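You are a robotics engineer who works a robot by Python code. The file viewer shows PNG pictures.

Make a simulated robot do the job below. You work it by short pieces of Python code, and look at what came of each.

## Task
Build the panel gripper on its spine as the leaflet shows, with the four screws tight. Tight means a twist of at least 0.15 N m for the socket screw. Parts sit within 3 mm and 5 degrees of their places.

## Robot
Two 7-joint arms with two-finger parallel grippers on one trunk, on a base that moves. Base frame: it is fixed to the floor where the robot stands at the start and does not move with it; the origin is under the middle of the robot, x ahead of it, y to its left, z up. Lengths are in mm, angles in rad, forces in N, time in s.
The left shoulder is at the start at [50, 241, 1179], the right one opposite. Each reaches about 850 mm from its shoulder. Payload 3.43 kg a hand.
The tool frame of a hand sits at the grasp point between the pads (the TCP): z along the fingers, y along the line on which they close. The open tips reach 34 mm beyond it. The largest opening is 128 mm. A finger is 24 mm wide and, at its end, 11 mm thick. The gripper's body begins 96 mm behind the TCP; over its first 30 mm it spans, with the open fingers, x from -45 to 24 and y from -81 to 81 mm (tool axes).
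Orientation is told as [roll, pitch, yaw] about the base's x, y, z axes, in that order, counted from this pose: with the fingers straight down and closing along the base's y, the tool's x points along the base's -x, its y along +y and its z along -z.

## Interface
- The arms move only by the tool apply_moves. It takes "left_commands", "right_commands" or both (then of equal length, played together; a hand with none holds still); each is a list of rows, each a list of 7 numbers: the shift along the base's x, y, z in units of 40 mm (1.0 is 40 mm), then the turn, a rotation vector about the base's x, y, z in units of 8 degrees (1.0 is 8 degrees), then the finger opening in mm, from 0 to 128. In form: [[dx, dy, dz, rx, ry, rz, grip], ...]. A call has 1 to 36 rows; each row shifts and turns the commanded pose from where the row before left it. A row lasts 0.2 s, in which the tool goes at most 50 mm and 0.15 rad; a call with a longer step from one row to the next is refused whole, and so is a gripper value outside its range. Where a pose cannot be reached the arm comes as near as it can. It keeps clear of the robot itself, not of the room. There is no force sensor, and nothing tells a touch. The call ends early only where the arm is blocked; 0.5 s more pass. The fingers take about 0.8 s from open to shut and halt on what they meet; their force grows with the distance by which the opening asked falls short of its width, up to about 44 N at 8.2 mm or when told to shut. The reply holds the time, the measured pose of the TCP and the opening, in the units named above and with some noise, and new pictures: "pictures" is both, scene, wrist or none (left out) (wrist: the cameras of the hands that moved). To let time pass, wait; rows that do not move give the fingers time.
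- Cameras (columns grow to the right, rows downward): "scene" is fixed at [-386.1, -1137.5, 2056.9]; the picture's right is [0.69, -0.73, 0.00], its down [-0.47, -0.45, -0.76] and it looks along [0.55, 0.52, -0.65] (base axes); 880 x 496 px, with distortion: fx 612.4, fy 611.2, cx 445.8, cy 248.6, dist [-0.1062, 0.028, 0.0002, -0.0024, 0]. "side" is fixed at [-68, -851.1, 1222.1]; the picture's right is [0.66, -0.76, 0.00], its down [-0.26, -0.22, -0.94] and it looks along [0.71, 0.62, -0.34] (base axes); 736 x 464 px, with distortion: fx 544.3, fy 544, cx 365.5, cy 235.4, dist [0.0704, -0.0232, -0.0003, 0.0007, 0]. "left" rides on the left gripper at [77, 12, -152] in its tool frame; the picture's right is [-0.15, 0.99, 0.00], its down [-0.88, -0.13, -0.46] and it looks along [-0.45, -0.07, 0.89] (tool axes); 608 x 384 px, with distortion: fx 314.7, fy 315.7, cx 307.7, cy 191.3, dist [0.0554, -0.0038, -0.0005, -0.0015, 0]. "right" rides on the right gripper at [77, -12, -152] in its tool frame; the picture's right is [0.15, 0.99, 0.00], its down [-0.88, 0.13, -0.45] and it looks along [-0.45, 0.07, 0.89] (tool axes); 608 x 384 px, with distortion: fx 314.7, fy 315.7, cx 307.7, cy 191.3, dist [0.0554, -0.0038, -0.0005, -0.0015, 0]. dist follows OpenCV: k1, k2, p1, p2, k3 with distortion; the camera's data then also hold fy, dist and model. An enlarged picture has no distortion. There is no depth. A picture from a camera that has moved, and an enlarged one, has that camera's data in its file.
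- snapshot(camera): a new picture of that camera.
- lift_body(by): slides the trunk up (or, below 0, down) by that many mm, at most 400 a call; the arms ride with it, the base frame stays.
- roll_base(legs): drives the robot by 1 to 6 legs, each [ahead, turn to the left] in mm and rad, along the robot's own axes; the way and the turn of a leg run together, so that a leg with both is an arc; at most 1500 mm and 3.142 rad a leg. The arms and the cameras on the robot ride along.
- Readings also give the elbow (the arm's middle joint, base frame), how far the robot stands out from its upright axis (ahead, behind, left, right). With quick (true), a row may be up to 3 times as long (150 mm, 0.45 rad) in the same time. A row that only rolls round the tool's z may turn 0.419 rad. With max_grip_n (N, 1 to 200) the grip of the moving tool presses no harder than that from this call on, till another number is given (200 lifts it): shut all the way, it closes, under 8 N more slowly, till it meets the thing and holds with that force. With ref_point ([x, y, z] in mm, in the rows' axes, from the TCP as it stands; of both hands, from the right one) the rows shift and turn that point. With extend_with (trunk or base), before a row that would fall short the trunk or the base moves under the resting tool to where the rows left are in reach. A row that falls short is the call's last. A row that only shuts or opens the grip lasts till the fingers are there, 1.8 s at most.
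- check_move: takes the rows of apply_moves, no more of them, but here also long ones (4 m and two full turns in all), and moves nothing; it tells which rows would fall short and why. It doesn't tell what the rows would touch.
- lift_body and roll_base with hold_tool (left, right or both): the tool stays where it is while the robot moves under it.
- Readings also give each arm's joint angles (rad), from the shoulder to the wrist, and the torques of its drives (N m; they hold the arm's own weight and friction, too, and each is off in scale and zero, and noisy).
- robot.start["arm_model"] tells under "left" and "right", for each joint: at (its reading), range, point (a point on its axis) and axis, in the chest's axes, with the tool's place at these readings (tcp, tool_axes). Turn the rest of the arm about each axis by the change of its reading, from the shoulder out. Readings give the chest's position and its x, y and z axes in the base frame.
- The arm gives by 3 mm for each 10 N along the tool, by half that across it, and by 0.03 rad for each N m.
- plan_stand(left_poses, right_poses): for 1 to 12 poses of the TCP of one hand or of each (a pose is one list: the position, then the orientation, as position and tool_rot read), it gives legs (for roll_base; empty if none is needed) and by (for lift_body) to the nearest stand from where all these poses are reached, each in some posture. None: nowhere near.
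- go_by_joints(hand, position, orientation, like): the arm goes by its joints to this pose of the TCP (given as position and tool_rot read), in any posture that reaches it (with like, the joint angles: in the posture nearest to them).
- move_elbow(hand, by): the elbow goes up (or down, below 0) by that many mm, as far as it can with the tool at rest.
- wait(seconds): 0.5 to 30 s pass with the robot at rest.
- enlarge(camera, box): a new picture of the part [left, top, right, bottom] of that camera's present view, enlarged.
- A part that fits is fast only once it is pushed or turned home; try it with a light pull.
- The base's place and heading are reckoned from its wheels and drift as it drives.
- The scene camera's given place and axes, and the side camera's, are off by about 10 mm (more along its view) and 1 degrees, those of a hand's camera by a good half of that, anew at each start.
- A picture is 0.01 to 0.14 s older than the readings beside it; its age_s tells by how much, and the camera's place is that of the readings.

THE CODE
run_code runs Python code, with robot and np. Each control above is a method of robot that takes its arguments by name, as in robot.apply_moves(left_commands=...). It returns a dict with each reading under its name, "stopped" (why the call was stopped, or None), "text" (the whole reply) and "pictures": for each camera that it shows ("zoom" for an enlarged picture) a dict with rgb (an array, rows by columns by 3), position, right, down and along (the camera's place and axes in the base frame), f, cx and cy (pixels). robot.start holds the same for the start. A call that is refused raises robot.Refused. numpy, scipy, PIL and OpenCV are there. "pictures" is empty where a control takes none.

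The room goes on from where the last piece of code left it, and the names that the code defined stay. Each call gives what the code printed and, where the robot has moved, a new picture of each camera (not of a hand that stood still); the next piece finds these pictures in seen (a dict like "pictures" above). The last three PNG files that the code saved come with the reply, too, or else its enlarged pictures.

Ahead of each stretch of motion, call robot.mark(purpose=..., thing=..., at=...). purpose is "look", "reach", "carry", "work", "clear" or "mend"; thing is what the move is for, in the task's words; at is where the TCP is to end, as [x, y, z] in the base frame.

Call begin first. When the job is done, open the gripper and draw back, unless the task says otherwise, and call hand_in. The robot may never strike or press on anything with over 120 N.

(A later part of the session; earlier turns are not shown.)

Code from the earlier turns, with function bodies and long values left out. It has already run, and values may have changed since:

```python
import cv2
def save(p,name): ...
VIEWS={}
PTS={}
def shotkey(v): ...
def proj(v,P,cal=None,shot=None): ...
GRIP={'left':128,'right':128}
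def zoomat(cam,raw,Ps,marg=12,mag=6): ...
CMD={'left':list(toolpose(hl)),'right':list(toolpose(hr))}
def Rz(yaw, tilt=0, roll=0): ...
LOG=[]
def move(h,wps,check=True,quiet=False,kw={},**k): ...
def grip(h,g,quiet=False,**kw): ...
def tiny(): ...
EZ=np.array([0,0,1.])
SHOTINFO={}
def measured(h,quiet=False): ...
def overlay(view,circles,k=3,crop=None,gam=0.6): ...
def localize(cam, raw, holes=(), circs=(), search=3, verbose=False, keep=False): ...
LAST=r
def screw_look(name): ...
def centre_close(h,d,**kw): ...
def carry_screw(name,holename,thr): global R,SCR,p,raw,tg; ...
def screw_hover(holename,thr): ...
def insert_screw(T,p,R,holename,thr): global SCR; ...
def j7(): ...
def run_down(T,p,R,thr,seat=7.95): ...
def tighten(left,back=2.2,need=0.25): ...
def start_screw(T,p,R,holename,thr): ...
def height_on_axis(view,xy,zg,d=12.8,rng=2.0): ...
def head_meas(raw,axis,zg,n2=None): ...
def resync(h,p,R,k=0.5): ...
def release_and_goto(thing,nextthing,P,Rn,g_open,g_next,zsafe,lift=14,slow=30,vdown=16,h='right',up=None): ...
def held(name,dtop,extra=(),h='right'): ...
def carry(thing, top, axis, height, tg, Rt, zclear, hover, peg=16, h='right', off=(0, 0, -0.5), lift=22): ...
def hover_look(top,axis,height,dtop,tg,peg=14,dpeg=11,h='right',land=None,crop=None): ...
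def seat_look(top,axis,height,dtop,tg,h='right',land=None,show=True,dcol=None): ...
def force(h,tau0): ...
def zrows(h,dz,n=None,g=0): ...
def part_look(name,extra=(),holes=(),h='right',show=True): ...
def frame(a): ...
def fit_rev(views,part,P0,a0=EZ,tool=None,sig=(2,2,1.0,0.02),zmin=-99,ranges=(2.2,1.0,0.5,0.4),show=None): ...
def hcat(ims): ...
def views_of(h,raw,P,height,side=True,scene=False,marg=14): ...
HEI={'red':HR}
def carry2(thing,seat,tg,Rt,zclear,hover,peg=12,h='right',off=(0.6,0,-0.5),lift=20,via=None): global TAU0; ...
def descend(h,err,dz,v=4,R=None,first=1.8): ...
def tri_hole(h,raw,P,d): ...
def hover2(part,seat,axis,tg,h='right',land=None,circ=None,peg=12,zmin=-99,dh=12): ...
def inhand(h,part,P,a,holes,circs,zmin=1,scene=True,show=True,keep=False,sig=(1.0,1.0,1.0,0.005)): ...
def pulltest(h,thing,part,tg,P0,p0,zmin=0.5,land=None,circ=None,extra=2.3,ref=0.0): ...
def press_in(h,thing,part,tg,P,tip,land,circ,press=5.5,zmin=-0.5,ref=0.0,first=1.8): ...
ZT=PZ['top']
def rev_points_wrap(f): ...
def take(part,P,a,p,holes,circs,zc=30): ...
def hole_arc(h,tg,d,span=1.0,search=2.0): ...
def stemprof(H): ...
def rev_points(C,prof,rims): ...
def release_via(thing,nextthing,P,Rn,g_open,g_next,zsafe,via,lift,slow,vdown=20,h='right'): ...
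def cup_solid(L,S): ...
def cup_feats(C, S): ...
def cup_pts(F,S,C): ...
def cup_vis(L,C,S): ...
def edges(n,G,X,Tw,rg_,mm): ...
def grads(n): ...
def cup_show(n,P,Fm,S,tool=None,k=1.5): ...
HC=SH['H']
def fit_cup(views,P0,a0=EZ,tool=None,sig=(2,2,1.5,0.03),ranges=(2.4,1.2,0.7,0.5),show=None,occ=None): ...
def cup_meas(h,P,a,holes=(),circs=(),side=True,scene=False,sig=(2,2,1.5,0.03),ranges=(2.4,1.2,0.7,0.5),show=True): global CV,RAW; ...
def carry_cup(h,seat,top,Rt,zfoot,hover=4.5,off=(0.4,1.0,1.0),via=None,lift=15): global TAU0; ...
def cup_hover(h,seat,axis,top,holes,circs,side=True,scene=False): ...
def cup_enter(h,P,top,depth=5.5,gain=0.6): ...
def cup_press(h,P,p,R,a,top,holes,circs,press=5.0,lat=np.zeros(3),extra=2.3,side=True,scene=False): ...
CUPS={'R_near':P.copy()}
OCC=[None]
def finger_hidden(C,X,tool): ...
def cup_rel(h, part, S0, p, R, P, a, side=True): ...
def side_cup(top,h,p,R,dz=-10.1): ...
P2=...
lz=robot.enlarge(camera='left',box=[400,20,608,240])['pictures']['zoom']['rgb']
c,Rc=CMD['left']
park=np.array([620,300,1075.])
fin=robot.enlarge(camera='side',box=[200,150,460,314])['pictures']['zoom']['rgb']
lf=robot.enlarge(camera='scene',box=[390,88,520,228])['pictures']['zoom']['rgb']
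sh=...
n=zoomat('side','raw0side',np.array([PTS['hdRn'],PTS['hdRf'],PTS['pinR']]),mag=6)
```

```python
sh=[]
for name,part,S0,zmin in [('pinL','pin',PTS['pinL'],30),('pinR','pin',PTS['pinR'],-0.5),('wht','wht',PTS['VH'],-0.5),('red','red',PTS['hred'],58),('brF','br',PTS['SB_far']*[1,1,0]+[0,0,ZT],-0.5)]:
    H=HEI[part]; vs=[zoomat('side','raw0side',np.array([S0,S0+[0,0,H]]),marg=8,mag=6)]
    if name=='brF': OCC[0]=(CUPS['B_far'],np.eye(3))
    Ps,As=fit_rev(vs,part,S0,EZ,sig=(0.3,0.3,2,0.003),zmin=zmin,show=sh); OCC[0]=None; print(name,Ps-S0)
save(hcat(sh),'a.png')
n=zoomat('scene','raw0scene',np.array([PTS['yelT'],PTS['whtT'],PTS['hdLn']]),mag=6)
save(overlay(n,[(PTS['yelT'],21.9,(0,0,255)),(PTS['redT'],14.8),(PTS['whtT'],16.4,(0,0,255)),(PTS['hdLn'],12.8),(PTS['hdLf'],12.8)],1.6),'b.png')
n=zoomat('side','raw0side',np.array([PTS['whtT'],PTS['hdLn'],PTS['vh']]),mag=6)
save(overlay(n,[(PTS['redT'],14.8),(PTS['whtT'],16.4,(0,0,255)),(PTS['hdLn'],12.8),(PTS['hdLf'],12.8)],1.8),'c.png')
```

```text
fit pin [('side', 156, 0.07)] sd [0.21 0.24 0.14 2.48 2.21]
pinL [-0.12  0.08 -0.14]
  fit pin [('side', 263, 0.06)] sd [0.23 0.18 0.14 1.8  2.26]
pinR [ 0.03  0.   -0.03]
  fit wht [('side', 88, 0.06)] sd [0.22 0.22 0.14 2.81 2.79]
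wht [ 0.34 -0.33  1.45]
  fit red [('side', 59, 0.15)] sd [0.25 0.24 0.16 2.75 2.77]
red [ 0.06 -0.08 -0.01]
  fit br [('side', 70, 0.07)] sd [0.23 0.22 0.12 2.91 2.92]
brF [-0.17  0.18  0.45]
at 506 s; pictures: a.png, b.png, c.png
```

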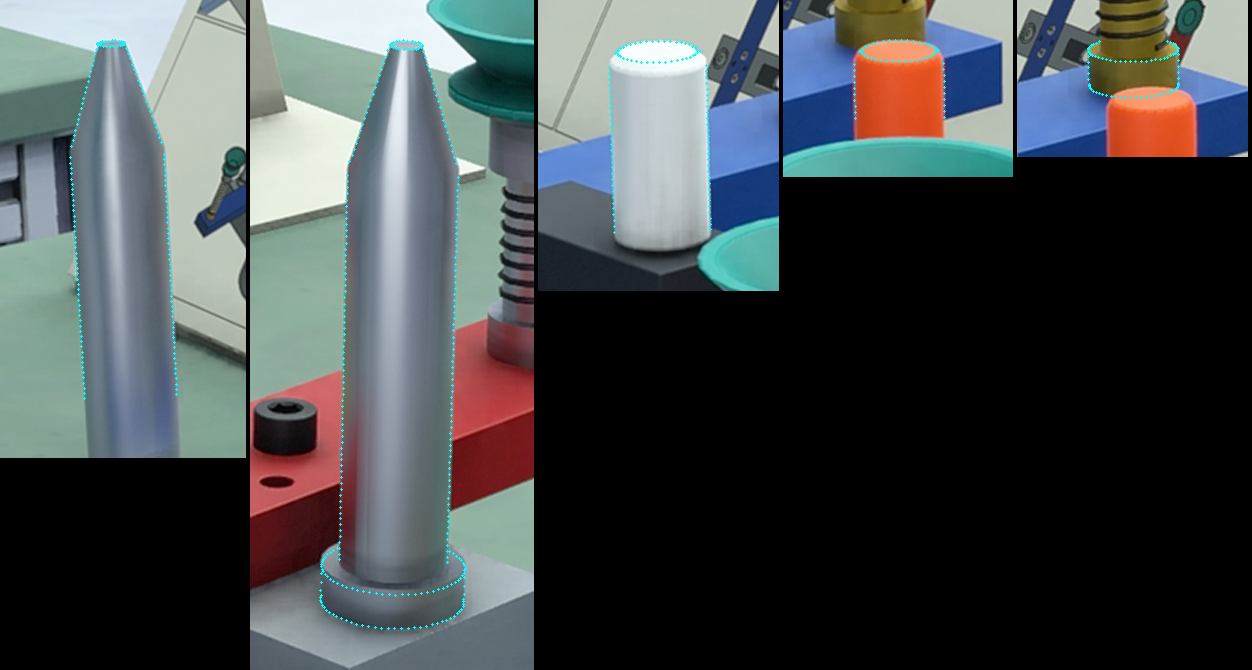

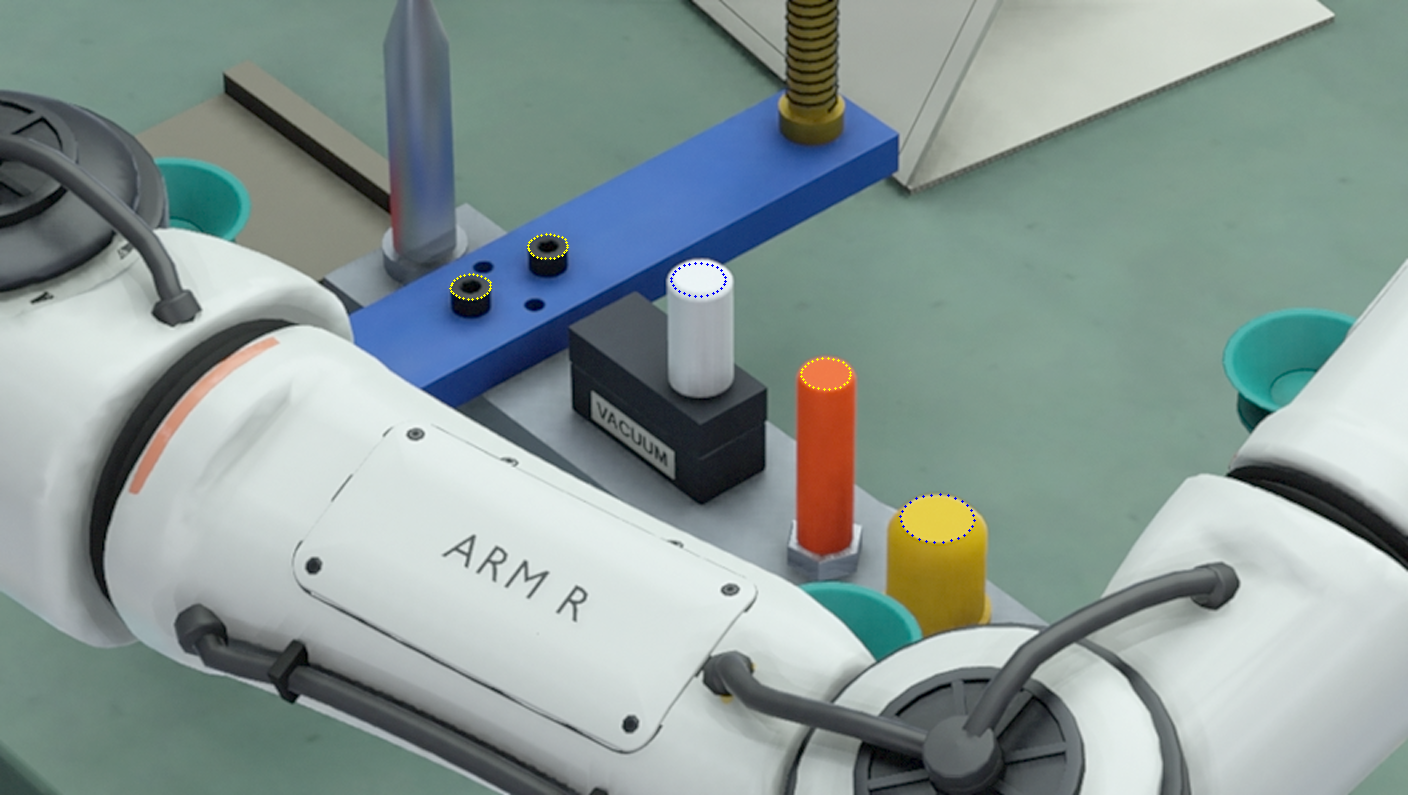

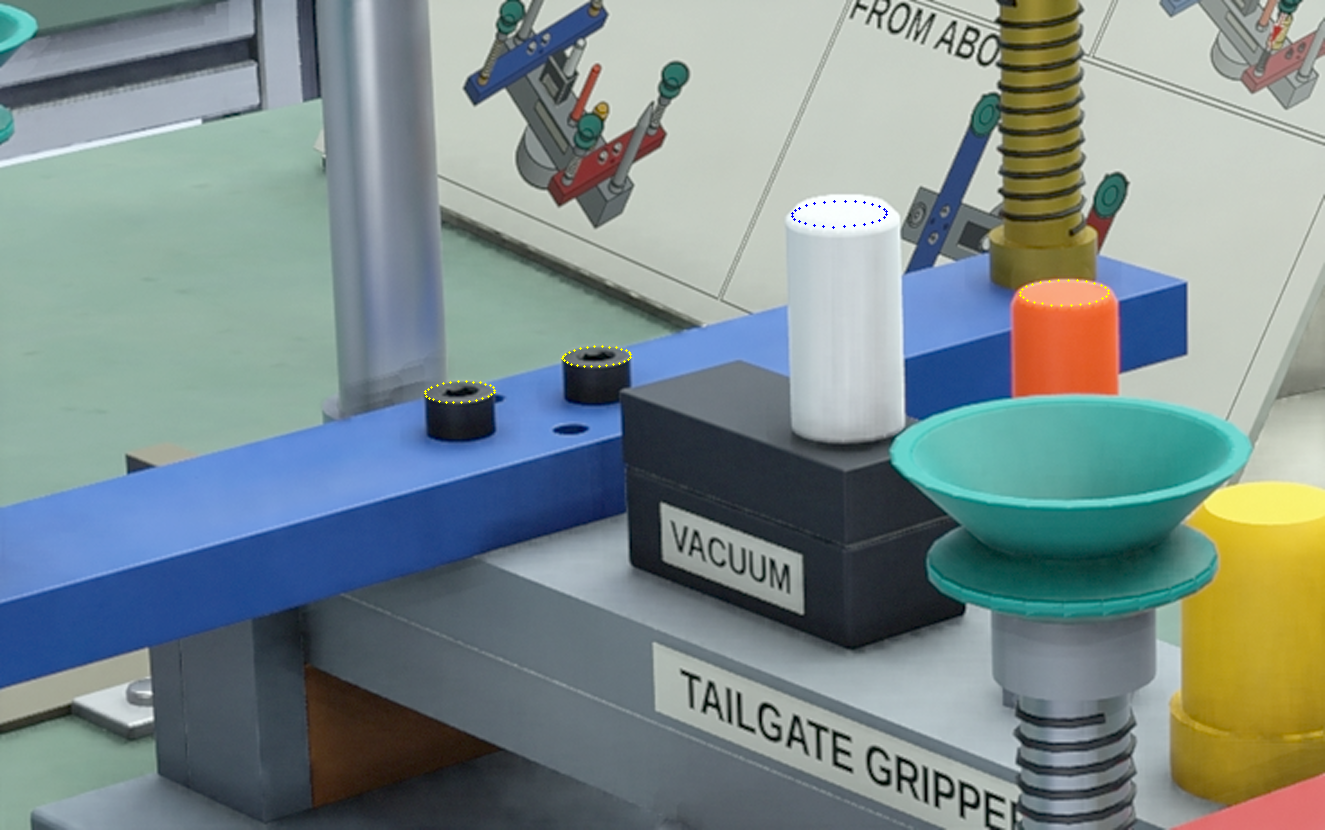

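```python
import io,contextlib
def inview(n,X,m=15):
    H,W=VIEWS[n]['rgb'].shape[:2]; u=proj(n,np.atleast_2d(X)); return bool(((u[:,0]>m)&(u[:,0]<W-m)&(u[:,1]>m)&(u[:,1]<H-m)).all())
names=[n for n in VIEWS if n.startswith('side_z')]
idx=lambda n:int(n.split('_z')[1])
raws=sorted([(int(n.split('_raw')[1]),n) for n in VIEWS if '_raw' in n and n.split('_raw')[1].isdigit()])
def ctx(i):
    b=[n for j,n in raws if j<i]
    if not b: return ''
    n=b[-1]; si=SHOTINFO.get(shotkey(VIEWS[n])); return n.split('_')[0]+' '+str(np.round(si['pos']).tolist()) if si else n
first=None;last=None
for n in names:
    S0=PTS['VH']
    if idx(n)>300 and inview(n,[S0+[0,0,20],S0+[0,0,43]]):
        u=proj(n,S0+[0,0,30]).astype(int); c=VIEWS[n]['rgb'][u[1],u[0]]
        if c.min()<120 or c.max()-c.min()>35: continue
        with contextlib.redirect_stdout(io.StringIO()): Ps,As=fit_rev([n],'wht',S0+[0,0,0.7],EZ,sig=(0.3,0.3,2,0.003),zmin=-0.5)
        print(n,np.round(Ps-S0,2),ctx(idx(n)))
```

```text
side_z306 [ 0.15 -0.15  0.69] right [600.0, -55.0, 950.0]
side_z308 [ 0.12 -0.12  0.7 ] right [600.0, -55.0, 950.0]
side_z315 [ 0.15 -0.15  0.69] right [600.0, -55.0, 950.0]
side_z327 [ 0.11 -0.11  0.7 ] right [599.0, -54.0, 929.0]
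side_z334 [ 0.1 -0.1  0.7] right [599.0, -54.0, 929.0]
side_z341 [ 0.13 -0.13  0.69] right [601.0, -53.0, 928.0]
side_z348 [ 0.13 -0.12  0.7 ] right [599.0, -52.0, 928.0]
side_z355 [ 0.11 -0.11  0.7 ] right [599.0, -53.0, 927.0]
side_z370 [ 0.13 -0.13  0.7 ] right_raw367
side_z385 [ 0.08 -0.08  0.7 ] right [631.0, -55.0, 949.0]
side_z397 [ 0.09 -0.09  0.7 ] right [632.0, -57.0, 930.0]
side_z404 [ 0.11 -0.11  0.7 ] right [632.0, -55.0, 928.0]
side_z411 [ 0.13 -0.13  0.7 ] right [632.0, -56.0, 926.0]
side_z418 [ 0.11 -0.11  0.7 ] right [634.0, -56.0, 928.0]
side_z435 [ 0.14 -0.13  0.7 ] right_raw430
side_z460 [ 0.08 -0.08  0.7 ] right [600.0, -255.0, 946.0]
side_z498 [ 0.01 -0.01  0.74] right [604.0, -204.0, 938.0]
side_z501 [-0.    0.    0.61] right [604.0, -204.0, 938.0]
side_z502 [-0.03  0.02  0.21] right [604.0, -204.0, 938.0]
side_z507 [-0.86  0.86  1.89] right [604.0, -206.0, 916.0]
side_z508 [-0.87  0.87  1.9 ] right [604.0, -206.0, 916.0]
side_z513 [-0.87  0.87  1.99] right [604.0, -206.0, 916.0]
side_z582 [ 0.25 -0.23  1.98] right [609.0, -148.0, 969.0]
side_z583 [ 0.23 -0.22  0.51] right [609.0, -148.0, 969.0]
side_z589 [ 0.27 -0.26  1.2 ] right [609.0, -148.0, 969.0]
side_z590 [ 0.24 -0.22  1.94] right [609.0, -148.0, 969.0]
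side_z595 [ 0.26 -0.26  0.22] right [608.0, -148.0, 952.0]
side_z601 [ 0.26 -0.26  0.39] right [608.0, -148.0, 952.0]
side_z626 [ 0.37 -0.37  1.38] right [618.0, -12.0, 956.0]
side_z627 [ 0.43 -0.42  1.41] right [618.0, -12.0, 956.0]
side_z634 [ 0.36 -0.36  1.4 ] right [620.0, -10.0, 934.0]
side_z641 [ 0.38 -0.38  1.42] right [620.0, -10.0, 934.0]
side_z693 [ 0.34 -0.33  1.46] right [591.0, -356.0, 933.0]
side_z726 [ 0.32 -0.32  1.34] right [746.0, -65.0, 960.0]
side_z727 [ 0.38 -0.37  1.37] right [746.0, -65.0, 960.0]
side_z729 [ 0.38 -0.38  1.43] right [746.0, -65.0, 960.0]
side_z734 [ 0.37 -0.37  1.43] right [745.0, -67.0, 938.0]
side_z735 [ 0.4  -0.4   1.43] right [745.0, -67.0, 938.0]
side_z740 [ 0.38 -0.37  1.44] right [745.0, -67.0, 938.0]
side_z741 [ 0.4  -0.4   1.44] right [745.0, -67.0, 938.0]
side_z746 [ 0.38 -0.37  1.44] right [745.0, -67.0, 938.0]
side_z751 [ 0.35 -0.34  1.3 ] right [745.0, -67.0, 938.0]
side_z912 [ 0.21 -0.19  1.47] right [500.0, -304.0, 936.0]
side_z933 [ 0.31 -0.29  1.44] right [501.0, -305.0, 996.0]
side_z940 [ 0.31 -0.3   1.4 ] right [500.0, -306.0, 987.0]
side_z1013 [ 0.31 -0.31  1.36] left [744.0, -66.0, 1019.0]
side_z1034 [ 0.36 -0.36  1.45] left [744.0, -66.0, 1019.0]
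side_z1036 [ 0.34 -0.33  1.45] left [744.0, -66.0, 1019.0]
side_z1037 [ 0.34 -0.34  1.47] left [744.0, -66.0, 1019.0]
side_z1038 [ 0.32 -0.31  1.37] left [744.0, -66.0, 1019.0]
side_z1040 [ 0.3  -0.3   1.37] left [744.0, -66.0, 1019.0]
at 506 s; pictures: none, as the robot has not moved
```

```python
def h_wht():
    S0=PTS['VH']; n=zoomat('side','raw0side',np.array([S0,S0+[0,0,40]]),marg=8,mag=6); sh=[]
    Ps,As=fit_rev([n],'wht',S0+[0.2,-0.2,0.7],EZ,sig=(0.3,0.3,2,0.003),zmin=-0.5,show=sh); print('  silencer',Ps-S0); return VIEWS[n]['rgb']
c,Rc=CMD['right']; W=np.array([608.6,-148.2,950.1+34]); o=np.array([0.3,1.4,1.3]); Rn=Rz(-0.8)
robot.mark(purpose='mend',thing='silencer',at=[float(x) for x in W])
move('right',[(np.r_[(W-o)[:2],1052],Rn,0,36),(W-o+[0,0,18],Rn,0,20),(W-o+[0,0,5],Rn,0,6)],blend=[30,4],w=0.14)
TAU0=np.array(LAST['right_joint torques'])
raw=measured('right',True); p,R=localize('right',raw,[],['hdLn','hdLf','redT','yelT'],verbose=True); print('tip rel',p-W)
assert np.linalg.norm((p-W)[:2])<2.5
c,Rc=CMD['right']
move('right',[(c+[0,0,-(p-W)[2]-5.0],Rc,0,2.5)],ease=1); print('F',force('right',TAU0))
save(h_wht(),'a.png')
```

```text
right t 509.9 pos [ 607.7 -147.4  987.4] err [-0.6  2.2 -0.4] roterr [ 2.07 -3.57 -2.  ] w 0.0 q [ 1.61  0.73 -1.46  2.04 -1.49  1.68 -1.02] tau [10.89, -0.76, 5.21, -0.91, 0.01, -0.03, -0.06] 
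  loc ['hdLn', 'hdLf', 'redT', 'yelT'] cost 4.0 tool [ 608.73 -148.01  988.74] tilt [ 3.13 -1.72] true-cmd [0.43 1.59 0.94]
tip rel [0.13 0.19 4.64]
right t 511.0 pos [ 609.4 -147.1  983.6] err [1.1  2.5  5.44] roterr [ 2.02 -6.4  -1.99] w 0.0 q [ 1.6   0.72 -1.46  2.04 -1.5   1.67 -1.02] tau [6.96, -0.76, 2.06, -0.58, -0.18, -0.4, -0.04] 
F [  1.12   1.31 -11.99]
  fit wht [('side', 76, 0.06)] sd [0.22 0.22 0.18 2.81 2.8 ]
  silencer [ 0.26 -0.27  0.38]
at 511 s; pictures: scene, right, side, a.png
```

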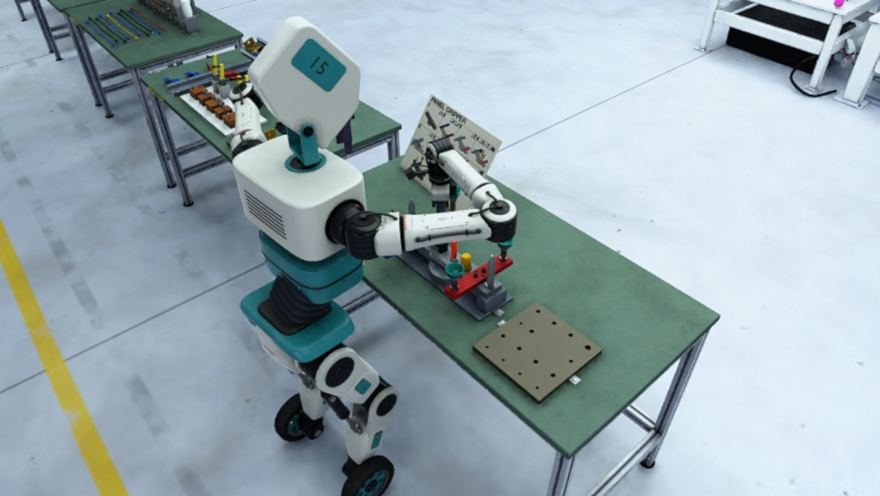

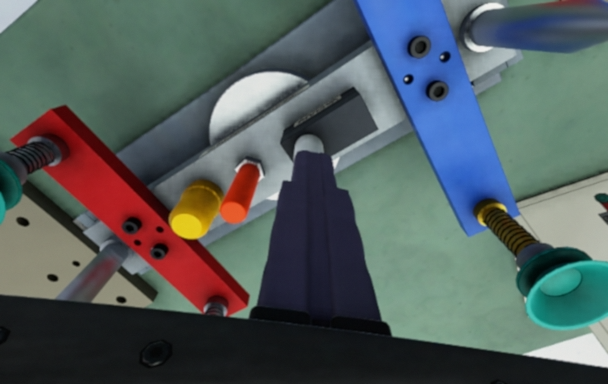

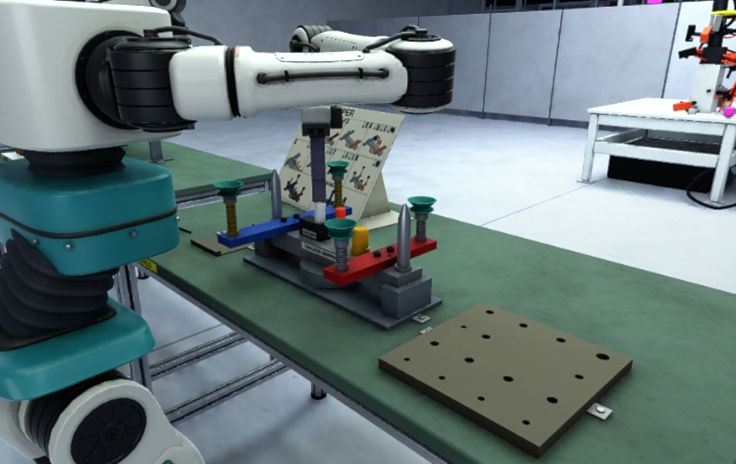

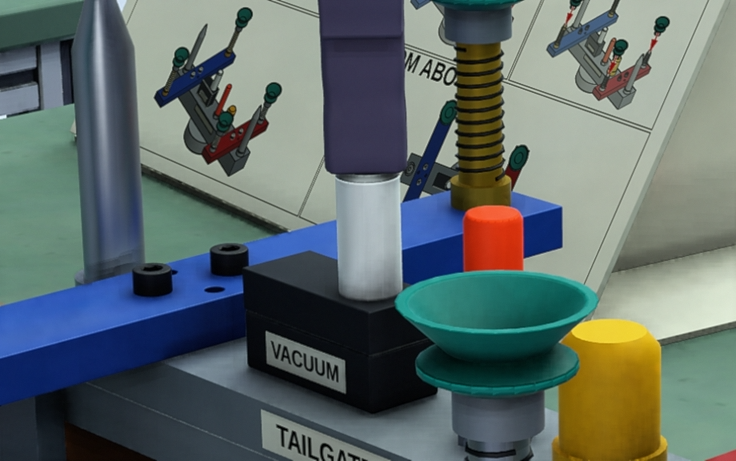

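```python
def tip_hover(top,Rn,zs,lift=12):
    global TAU0
    c,Rc=CMD['right']; W=top+[0,0,-10.15+HC+34]; o=np.array([0.4,1.5,1.0])
    robot.mark(purpose='mend',thing='suction cup',at=[float(x) for x in W])
    b=max(5,min(25,zs-c[2]-lift))
    move('right',[(c+[0,0,lift],Rc,GRIP['right'],6),([c[0],c[1],zs],Rc,GRIP['right'],20),(np.r_[(W-o)[:2],zs],Rn,39,32),(W-o+[0,0,14],Rn,39,14),(W-o+[0,0,5],Rn,39,5)],blend=[3,b,12,3],w=0.14)
    TAU0=np.array(LAST['right_joint torques']); return W
top=PTS['SR_near']*[1,1,0]+[0,0,ZT+50.1]
W=tip_hover(top,Rz(-0.8),1026)
raw=measured('right',True); p,R=localize('right',raw,[],['redT','yelT'],verbose=True); print('tip rel',p-W)
save(h_wht(),'b.png')
P1=side_cup(top,'right',p,R,dz=-9)
```

```text
right t 514.5 pos [ 500.1 -305.  1005.7] err [0.23 1.95 1.45] roterr [ 0.63 -4.96 -1.99] w 38.4 q [ 1.61  1.44 -1.33  2.44 -1.35  1.75 -1.32] tau [4.88, -0.18, 3.85, -1.3, 0.01, -0.02, -0.06] 
  loc ['redT', 'yelT'] cost 1.1 tool [ 500.51 -304.42 1006.29] tilt [ 3.74 -3.77] true-cmd [0.64 2.53 2.04]
tip rel [0.24 1.03 6.04]
  fit wht [('side', 90, 0.06)] sd [0.22 0.22 0.14 2.8  2.78]
  silencer [ 0.27 -0.28  0.23]
  fit cup [('side', 167, 0.1)] sd [0.23 0.22 0.14 3.01 3.  ]
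  side only [ 0.01 -0.04 -8.92] [ 0.51 -1.46]
at 514 s; pictures: scene, right, side, b.png, a.png
```

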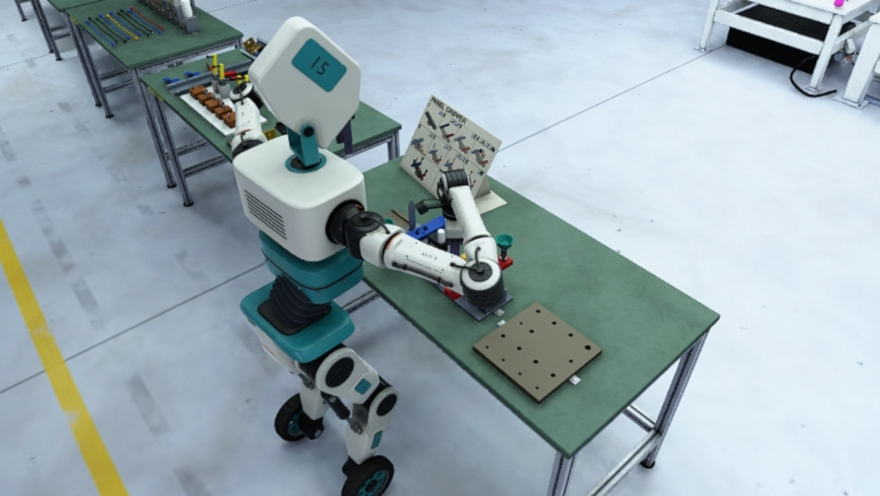

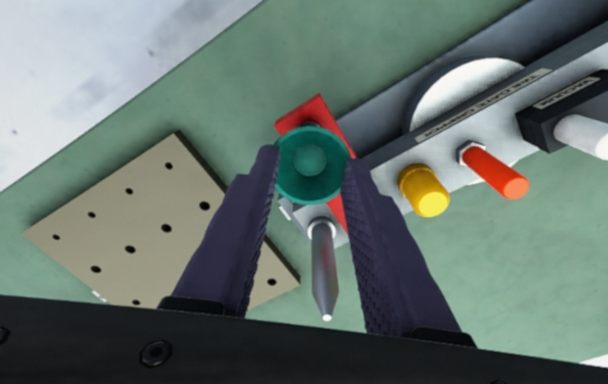

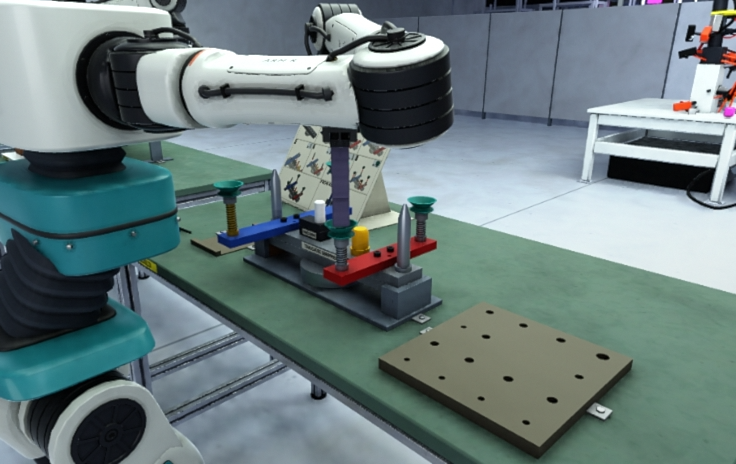

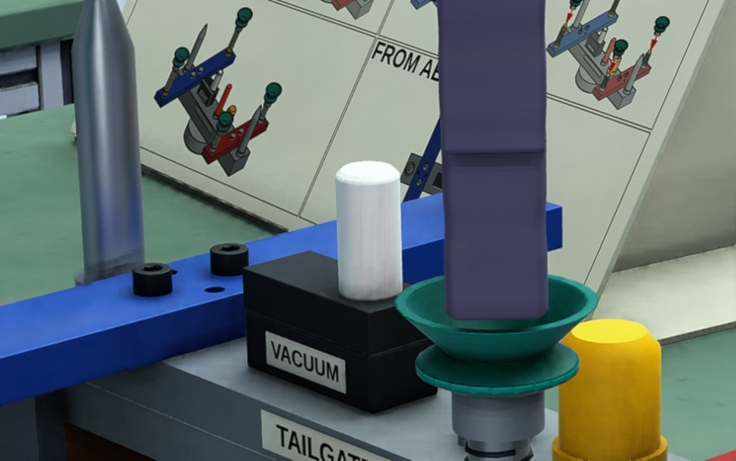

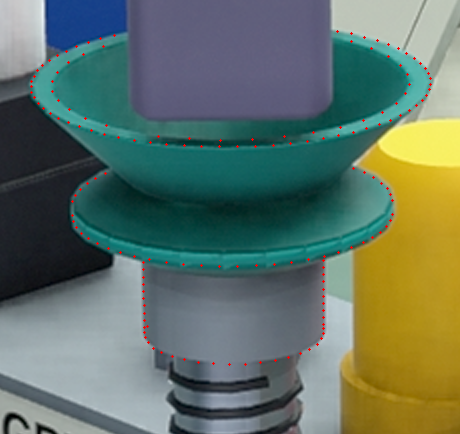

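```python
c,Rc=CMD['right']
move('right',[(c+[0,-0.4,-(p-W)[2]-4.4],Rc,39,2.5)],ease=1); print('F',force('right',TAU0))
P1=side_cup(top,'right',np.array(LAST['right_position']),R)
assert (P1-top)[2]<-9.8
topN=top; top=PTS['SR_far']*[1,1,0]+[0,0,ZT+50.1]
W=tip_hover(top,Rz(-0.8),1034)
raw=measured('right',True); p,R=localize('right',raw,[],['hdRf','hdRn','redT','yelT'],verbose=True); print('tip rel',p-W)
print('near'); side_cup(topN,'right',None,None)
print('far'); P1=side_cup(top,'right',p,R,dz=-9)
```

```text
right t 515.7 pos [ 500.4 -304.1 1000.5] err [0.53 3.25 6.69] roterr [ 0.67 -2.13 -2.  ] w 38.5 q [ 1.59  1.44 -1.34  2.44 -1.37  1.73 -1.33] tau [1.9, -0.31, 1.25, -1.32, -0.6, -0.28, -0.08] 
F [  2.86  -0.45 -14.23]
  fit cup [('side', 148, 0.11)] sd [0.23 0.22 0.14 3.15 3.19]
  side only [  0.06  -0.1  -10.2 ] [-0.23 -2.  ]
right t 519.2 pos [ 689.5 -321.4 1005.6] err [0.48 1.84 1.35] roterr [ 0.63 -4.96 -1.99] w 38.4 q [ 1.63  1.01 -1.44  1.7  -1.52  1.75 -1.65] tau [11.12, -0.23, 5.67, -0.17, -0.01, -0.05, -0.02] 
  loc ['hdRf'] cost 1.6 tool [ 690.32 -321.01 1006.22] tilt [ 3.57 -3.03] true-cmd [1.3  2.22 1.97]
tip rel [0.9  0.72 5.97]
near
  fit cup [('side', 188, 0.09)] sd [0.23 0.22 0.13 2.82 2.81]
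  side only [  0.03  -0.06 -10.12] [-0.41 -2.01]
far
  fit cup [('side', 169, 0.09)] sd [0.25 0.19 0.13 2.87 3.09]
  side only [ 0.07 -0.11 -8.91] [-0.26 -0.63]
at 519 s; pictures: scene, right, side, a.png
```

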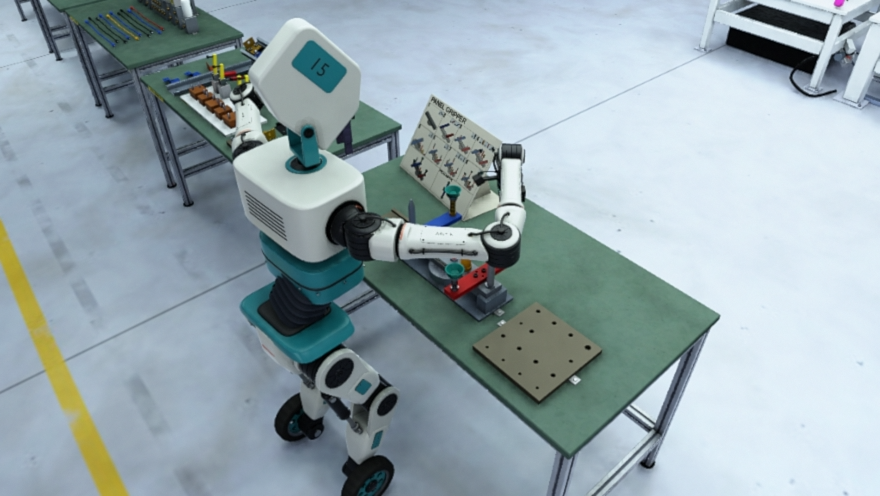

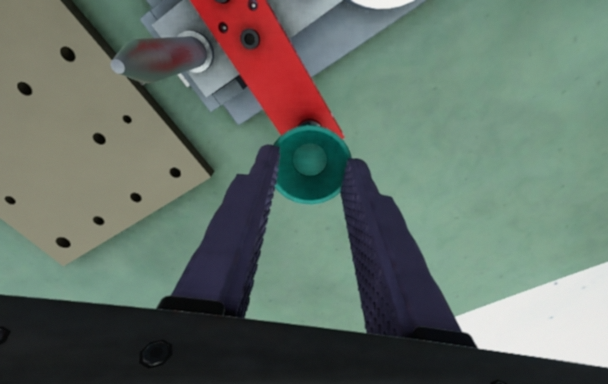

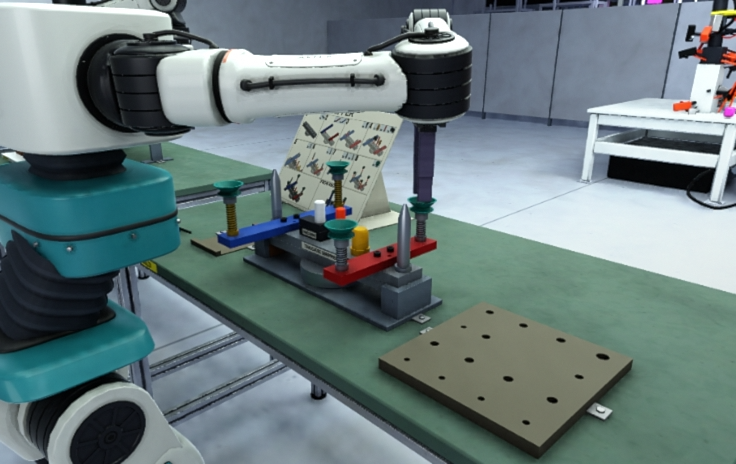

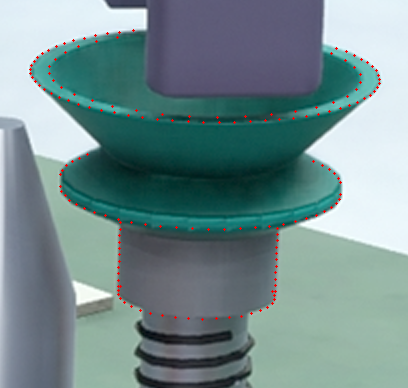

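```python
c,Rc=CMD['right']
move('right',[(c+[-0.4,-0.3,-(p-W)[2]-4.6],Rc,39,2.5)],ease=1); print('F',force('right',TAU0))
P1=side_cup(top,'right',np.array(LAST['right_position']),R)
assert (P1-top)[2]<-9.8
c,Rc=CMD['right']; park=np.array([600,-570,1060.])
robot.mark(purpose='clear',thing='suction cup',at=[float(x) for x in park])
move('right',[(c+[0,0,12],Rc,39,6),([c[0],c[1],1050],Rc,50,24),(park,Rc,80,36)],blend=[3,30],w=0.14)
for k,H in [('R_near',50.1),('R_far',50.1),('B_near',72.1),('B_far',72.1)]:
    print(k); side_cup(PTS['S'+k]*[1,1,0]+[0,0,ZT+H],'right',None,None,dz=-9.6)
h_wht()
for name,part,S0,zmin in [('pinL','pin',PTS['pinL'],30),('pinR','pin',PTS['pinR'],-0.5),('red','red',PTS['hred'],58)]:
    H=HEI[part]; vs=[zoomat('side','raw0side',np.array([S0,S0+[0,0,H]]),marg=8,mag=6)]
    Ps,As=fit_rev(vs,part,S0+[0,0,0.6],EZ,sig=(0.3,0.3,2,0.003),zmin=zmin); print(name,Ps-S0)
n=zoomat('side','raw0side',np.array([PTS['yelT'],PTS['vh'],PTS['hyel'],PTS['whtT']]),mag=6)
save(overlay(n,[(PTS['yelT'],21.9,(0,0,255)),(PTS['redT'],14.8),(PTS['whtT'],16.4,(0,0,255))],1.8),'b.png')
fin=robot.enlarge(camera='side',box=[200,150,460,314])['pictures']['zoom']['rgb']
save(cv2.resize((255*(fin/255.)**0.8).astype(np.uint8),None,fx=1.6,fy=1.6,interpolation=cv2.INTER_CUBIC),'c.png')
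```

```text
right t 520.4 pos [ 688.3 -320.4  999.1] err [-0.32  3.14  5.41] roterr [ 0.63 -4.96 -1.99] w 38.5 q [ 1.62  1.02 -1.44  1.7  -1.53  1.73 -1.65] tau [7.04, -0.8, 2.81, -1.0, -0.39, -0.41, -0.09] 
F [  2.43  -0.28 -10.33]
  fit cup [('side', 142, 0.09)] sd [0.25 0.19 0.14 3.12 3.3 ]
  side only [  0.02  -0.05 -10.16] [-0.6  -0.97]
right t 523.7 pos [ 600.  -568.1 1060.8] err [0.  1.9 0.8] roterr [4.98 2.06 2.99] w 79.7 q [ 1.7   1.46 -1.33  1.46 -1.59  1.94 -2.35] tau [7.49, -2.35, 5.42, -0.08, -0.01, 0.13, -0.07] 
R_near
  fit cup [('side', 188, 0.1)] sd [0.23 0.22 0.13 2.83 2.8 ]
  side only [  0.03  -0.07 -10.12] [-0.73 -2.16]
R_far
  fit cup [('side', 185, 0.08)] sd [0.25 0.19 0.12 2.78 2.78]
  side only [  0.04  -0.09 -10.15] [-0.57 -0.85]
B_near
  fit cup [('side', 187, 0.09)] sd [0.19 0.25 0.11 2.75 2.73]
  side only [  0.05  -0.04 -10.27] [ 0.21 -1.16]
B_far
  fit cup [('side', 185, 0.14)] sd [0.23 0.22 0.1  2.82 2.88]
  side only [ -0.25   0.25 -10.16] [-0.01  0.21]
  fit wht [('side', 90, 0.06)] sd [0.22 0.22 0.14 2.81 2.79]
  silencer [ 0.27 -0.28  0.22]
  fit pin [('side', 156, 0.07)] sd [0.21 0.24 0.14 2.48 2.22]
pinL [-0.12  0.08 -0.15]
  fit pin [('side', 260, 0.06)] sd [0.23 0.18 0.14 1.8  2.26]
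pinR [ 0.03 -0.02 -0.03]
  fit red [('side', 59, 0.16)] sd [0.25 0.24 0.16 2.75 2.77]
red [ 0.06 -0.09 -0.01]
at 524 s; pictures: scene, right, side, a.png, b.png, c.png
```

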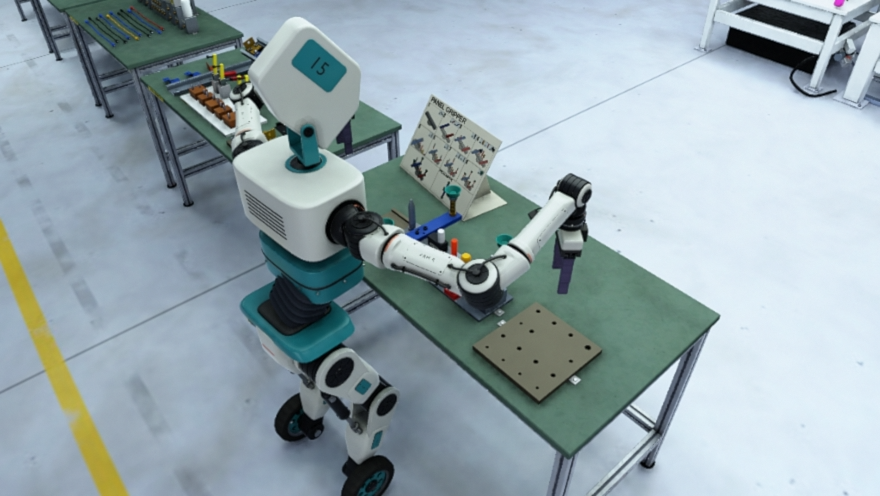

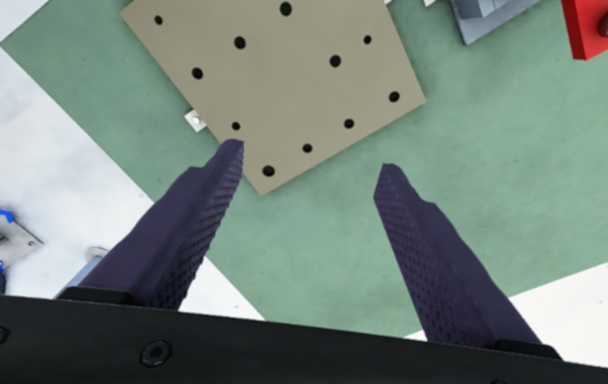

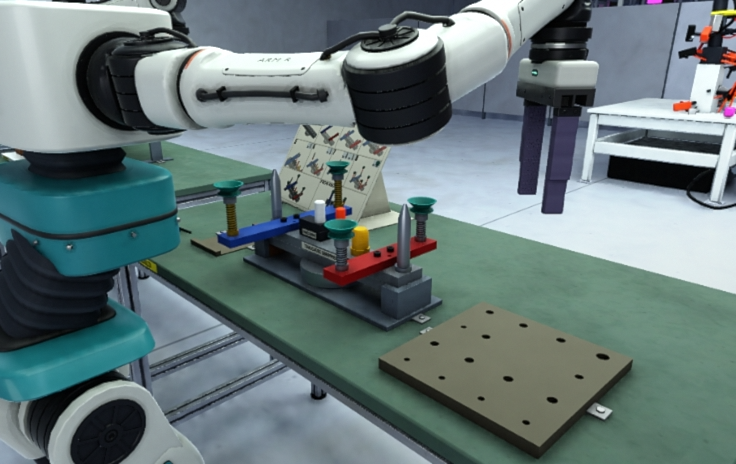

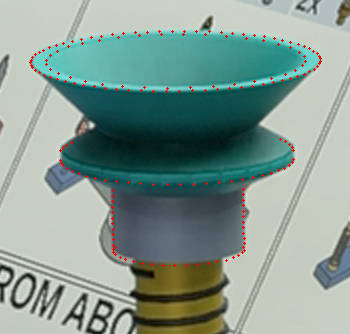

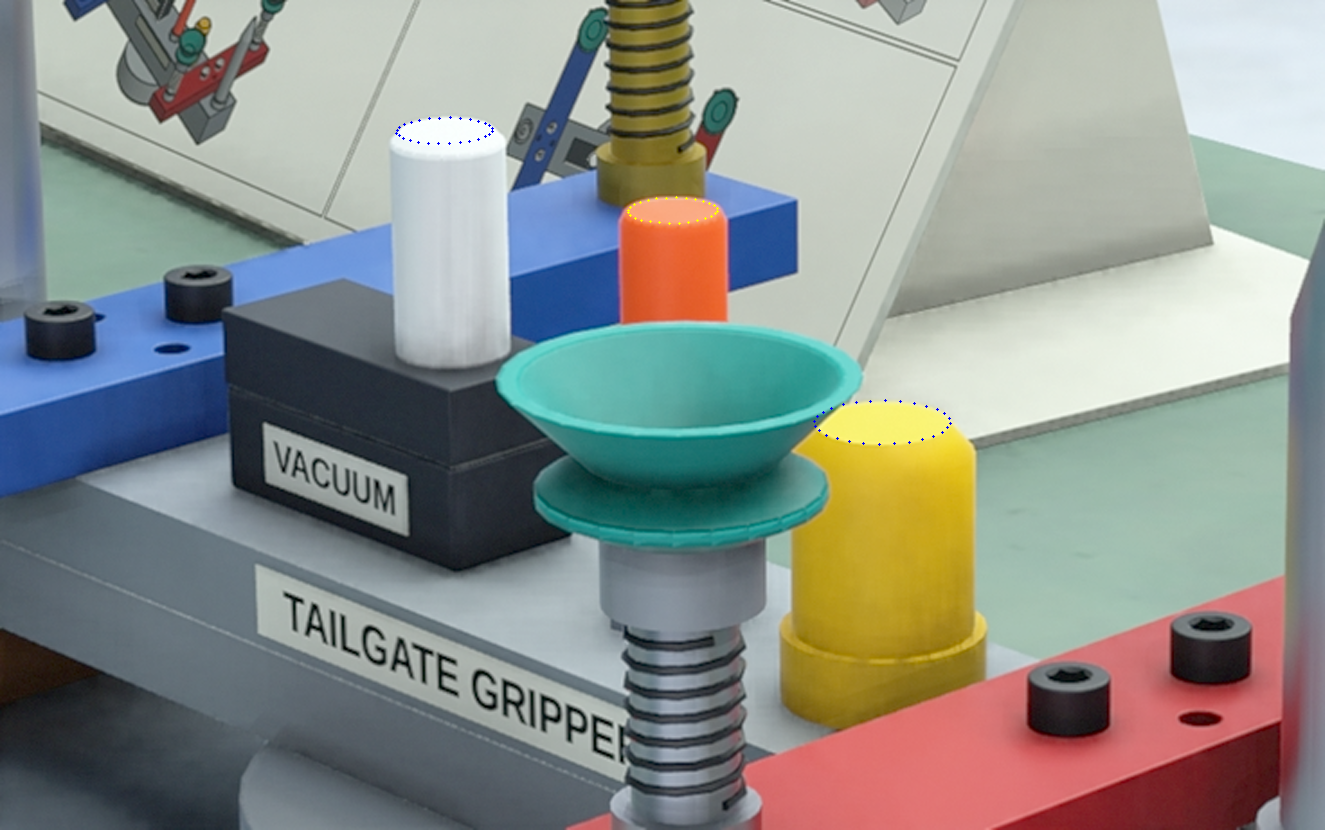

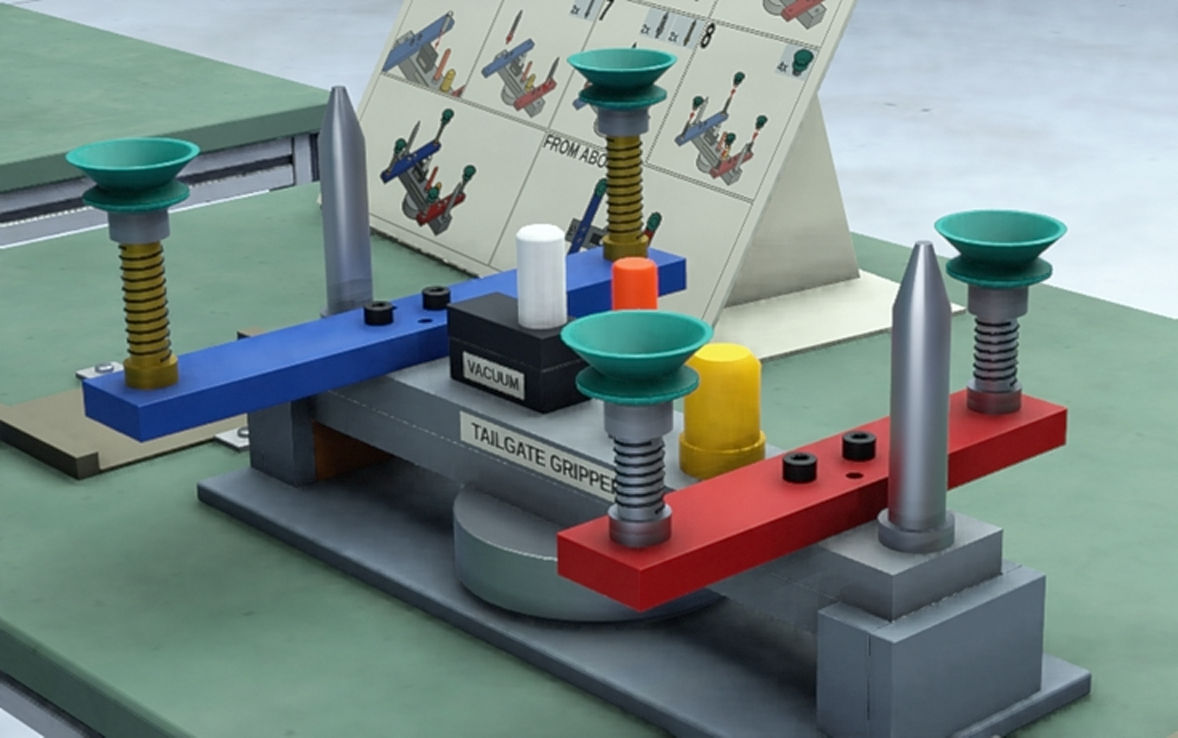

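Request:
hand_in()

```text
Handed in.
```

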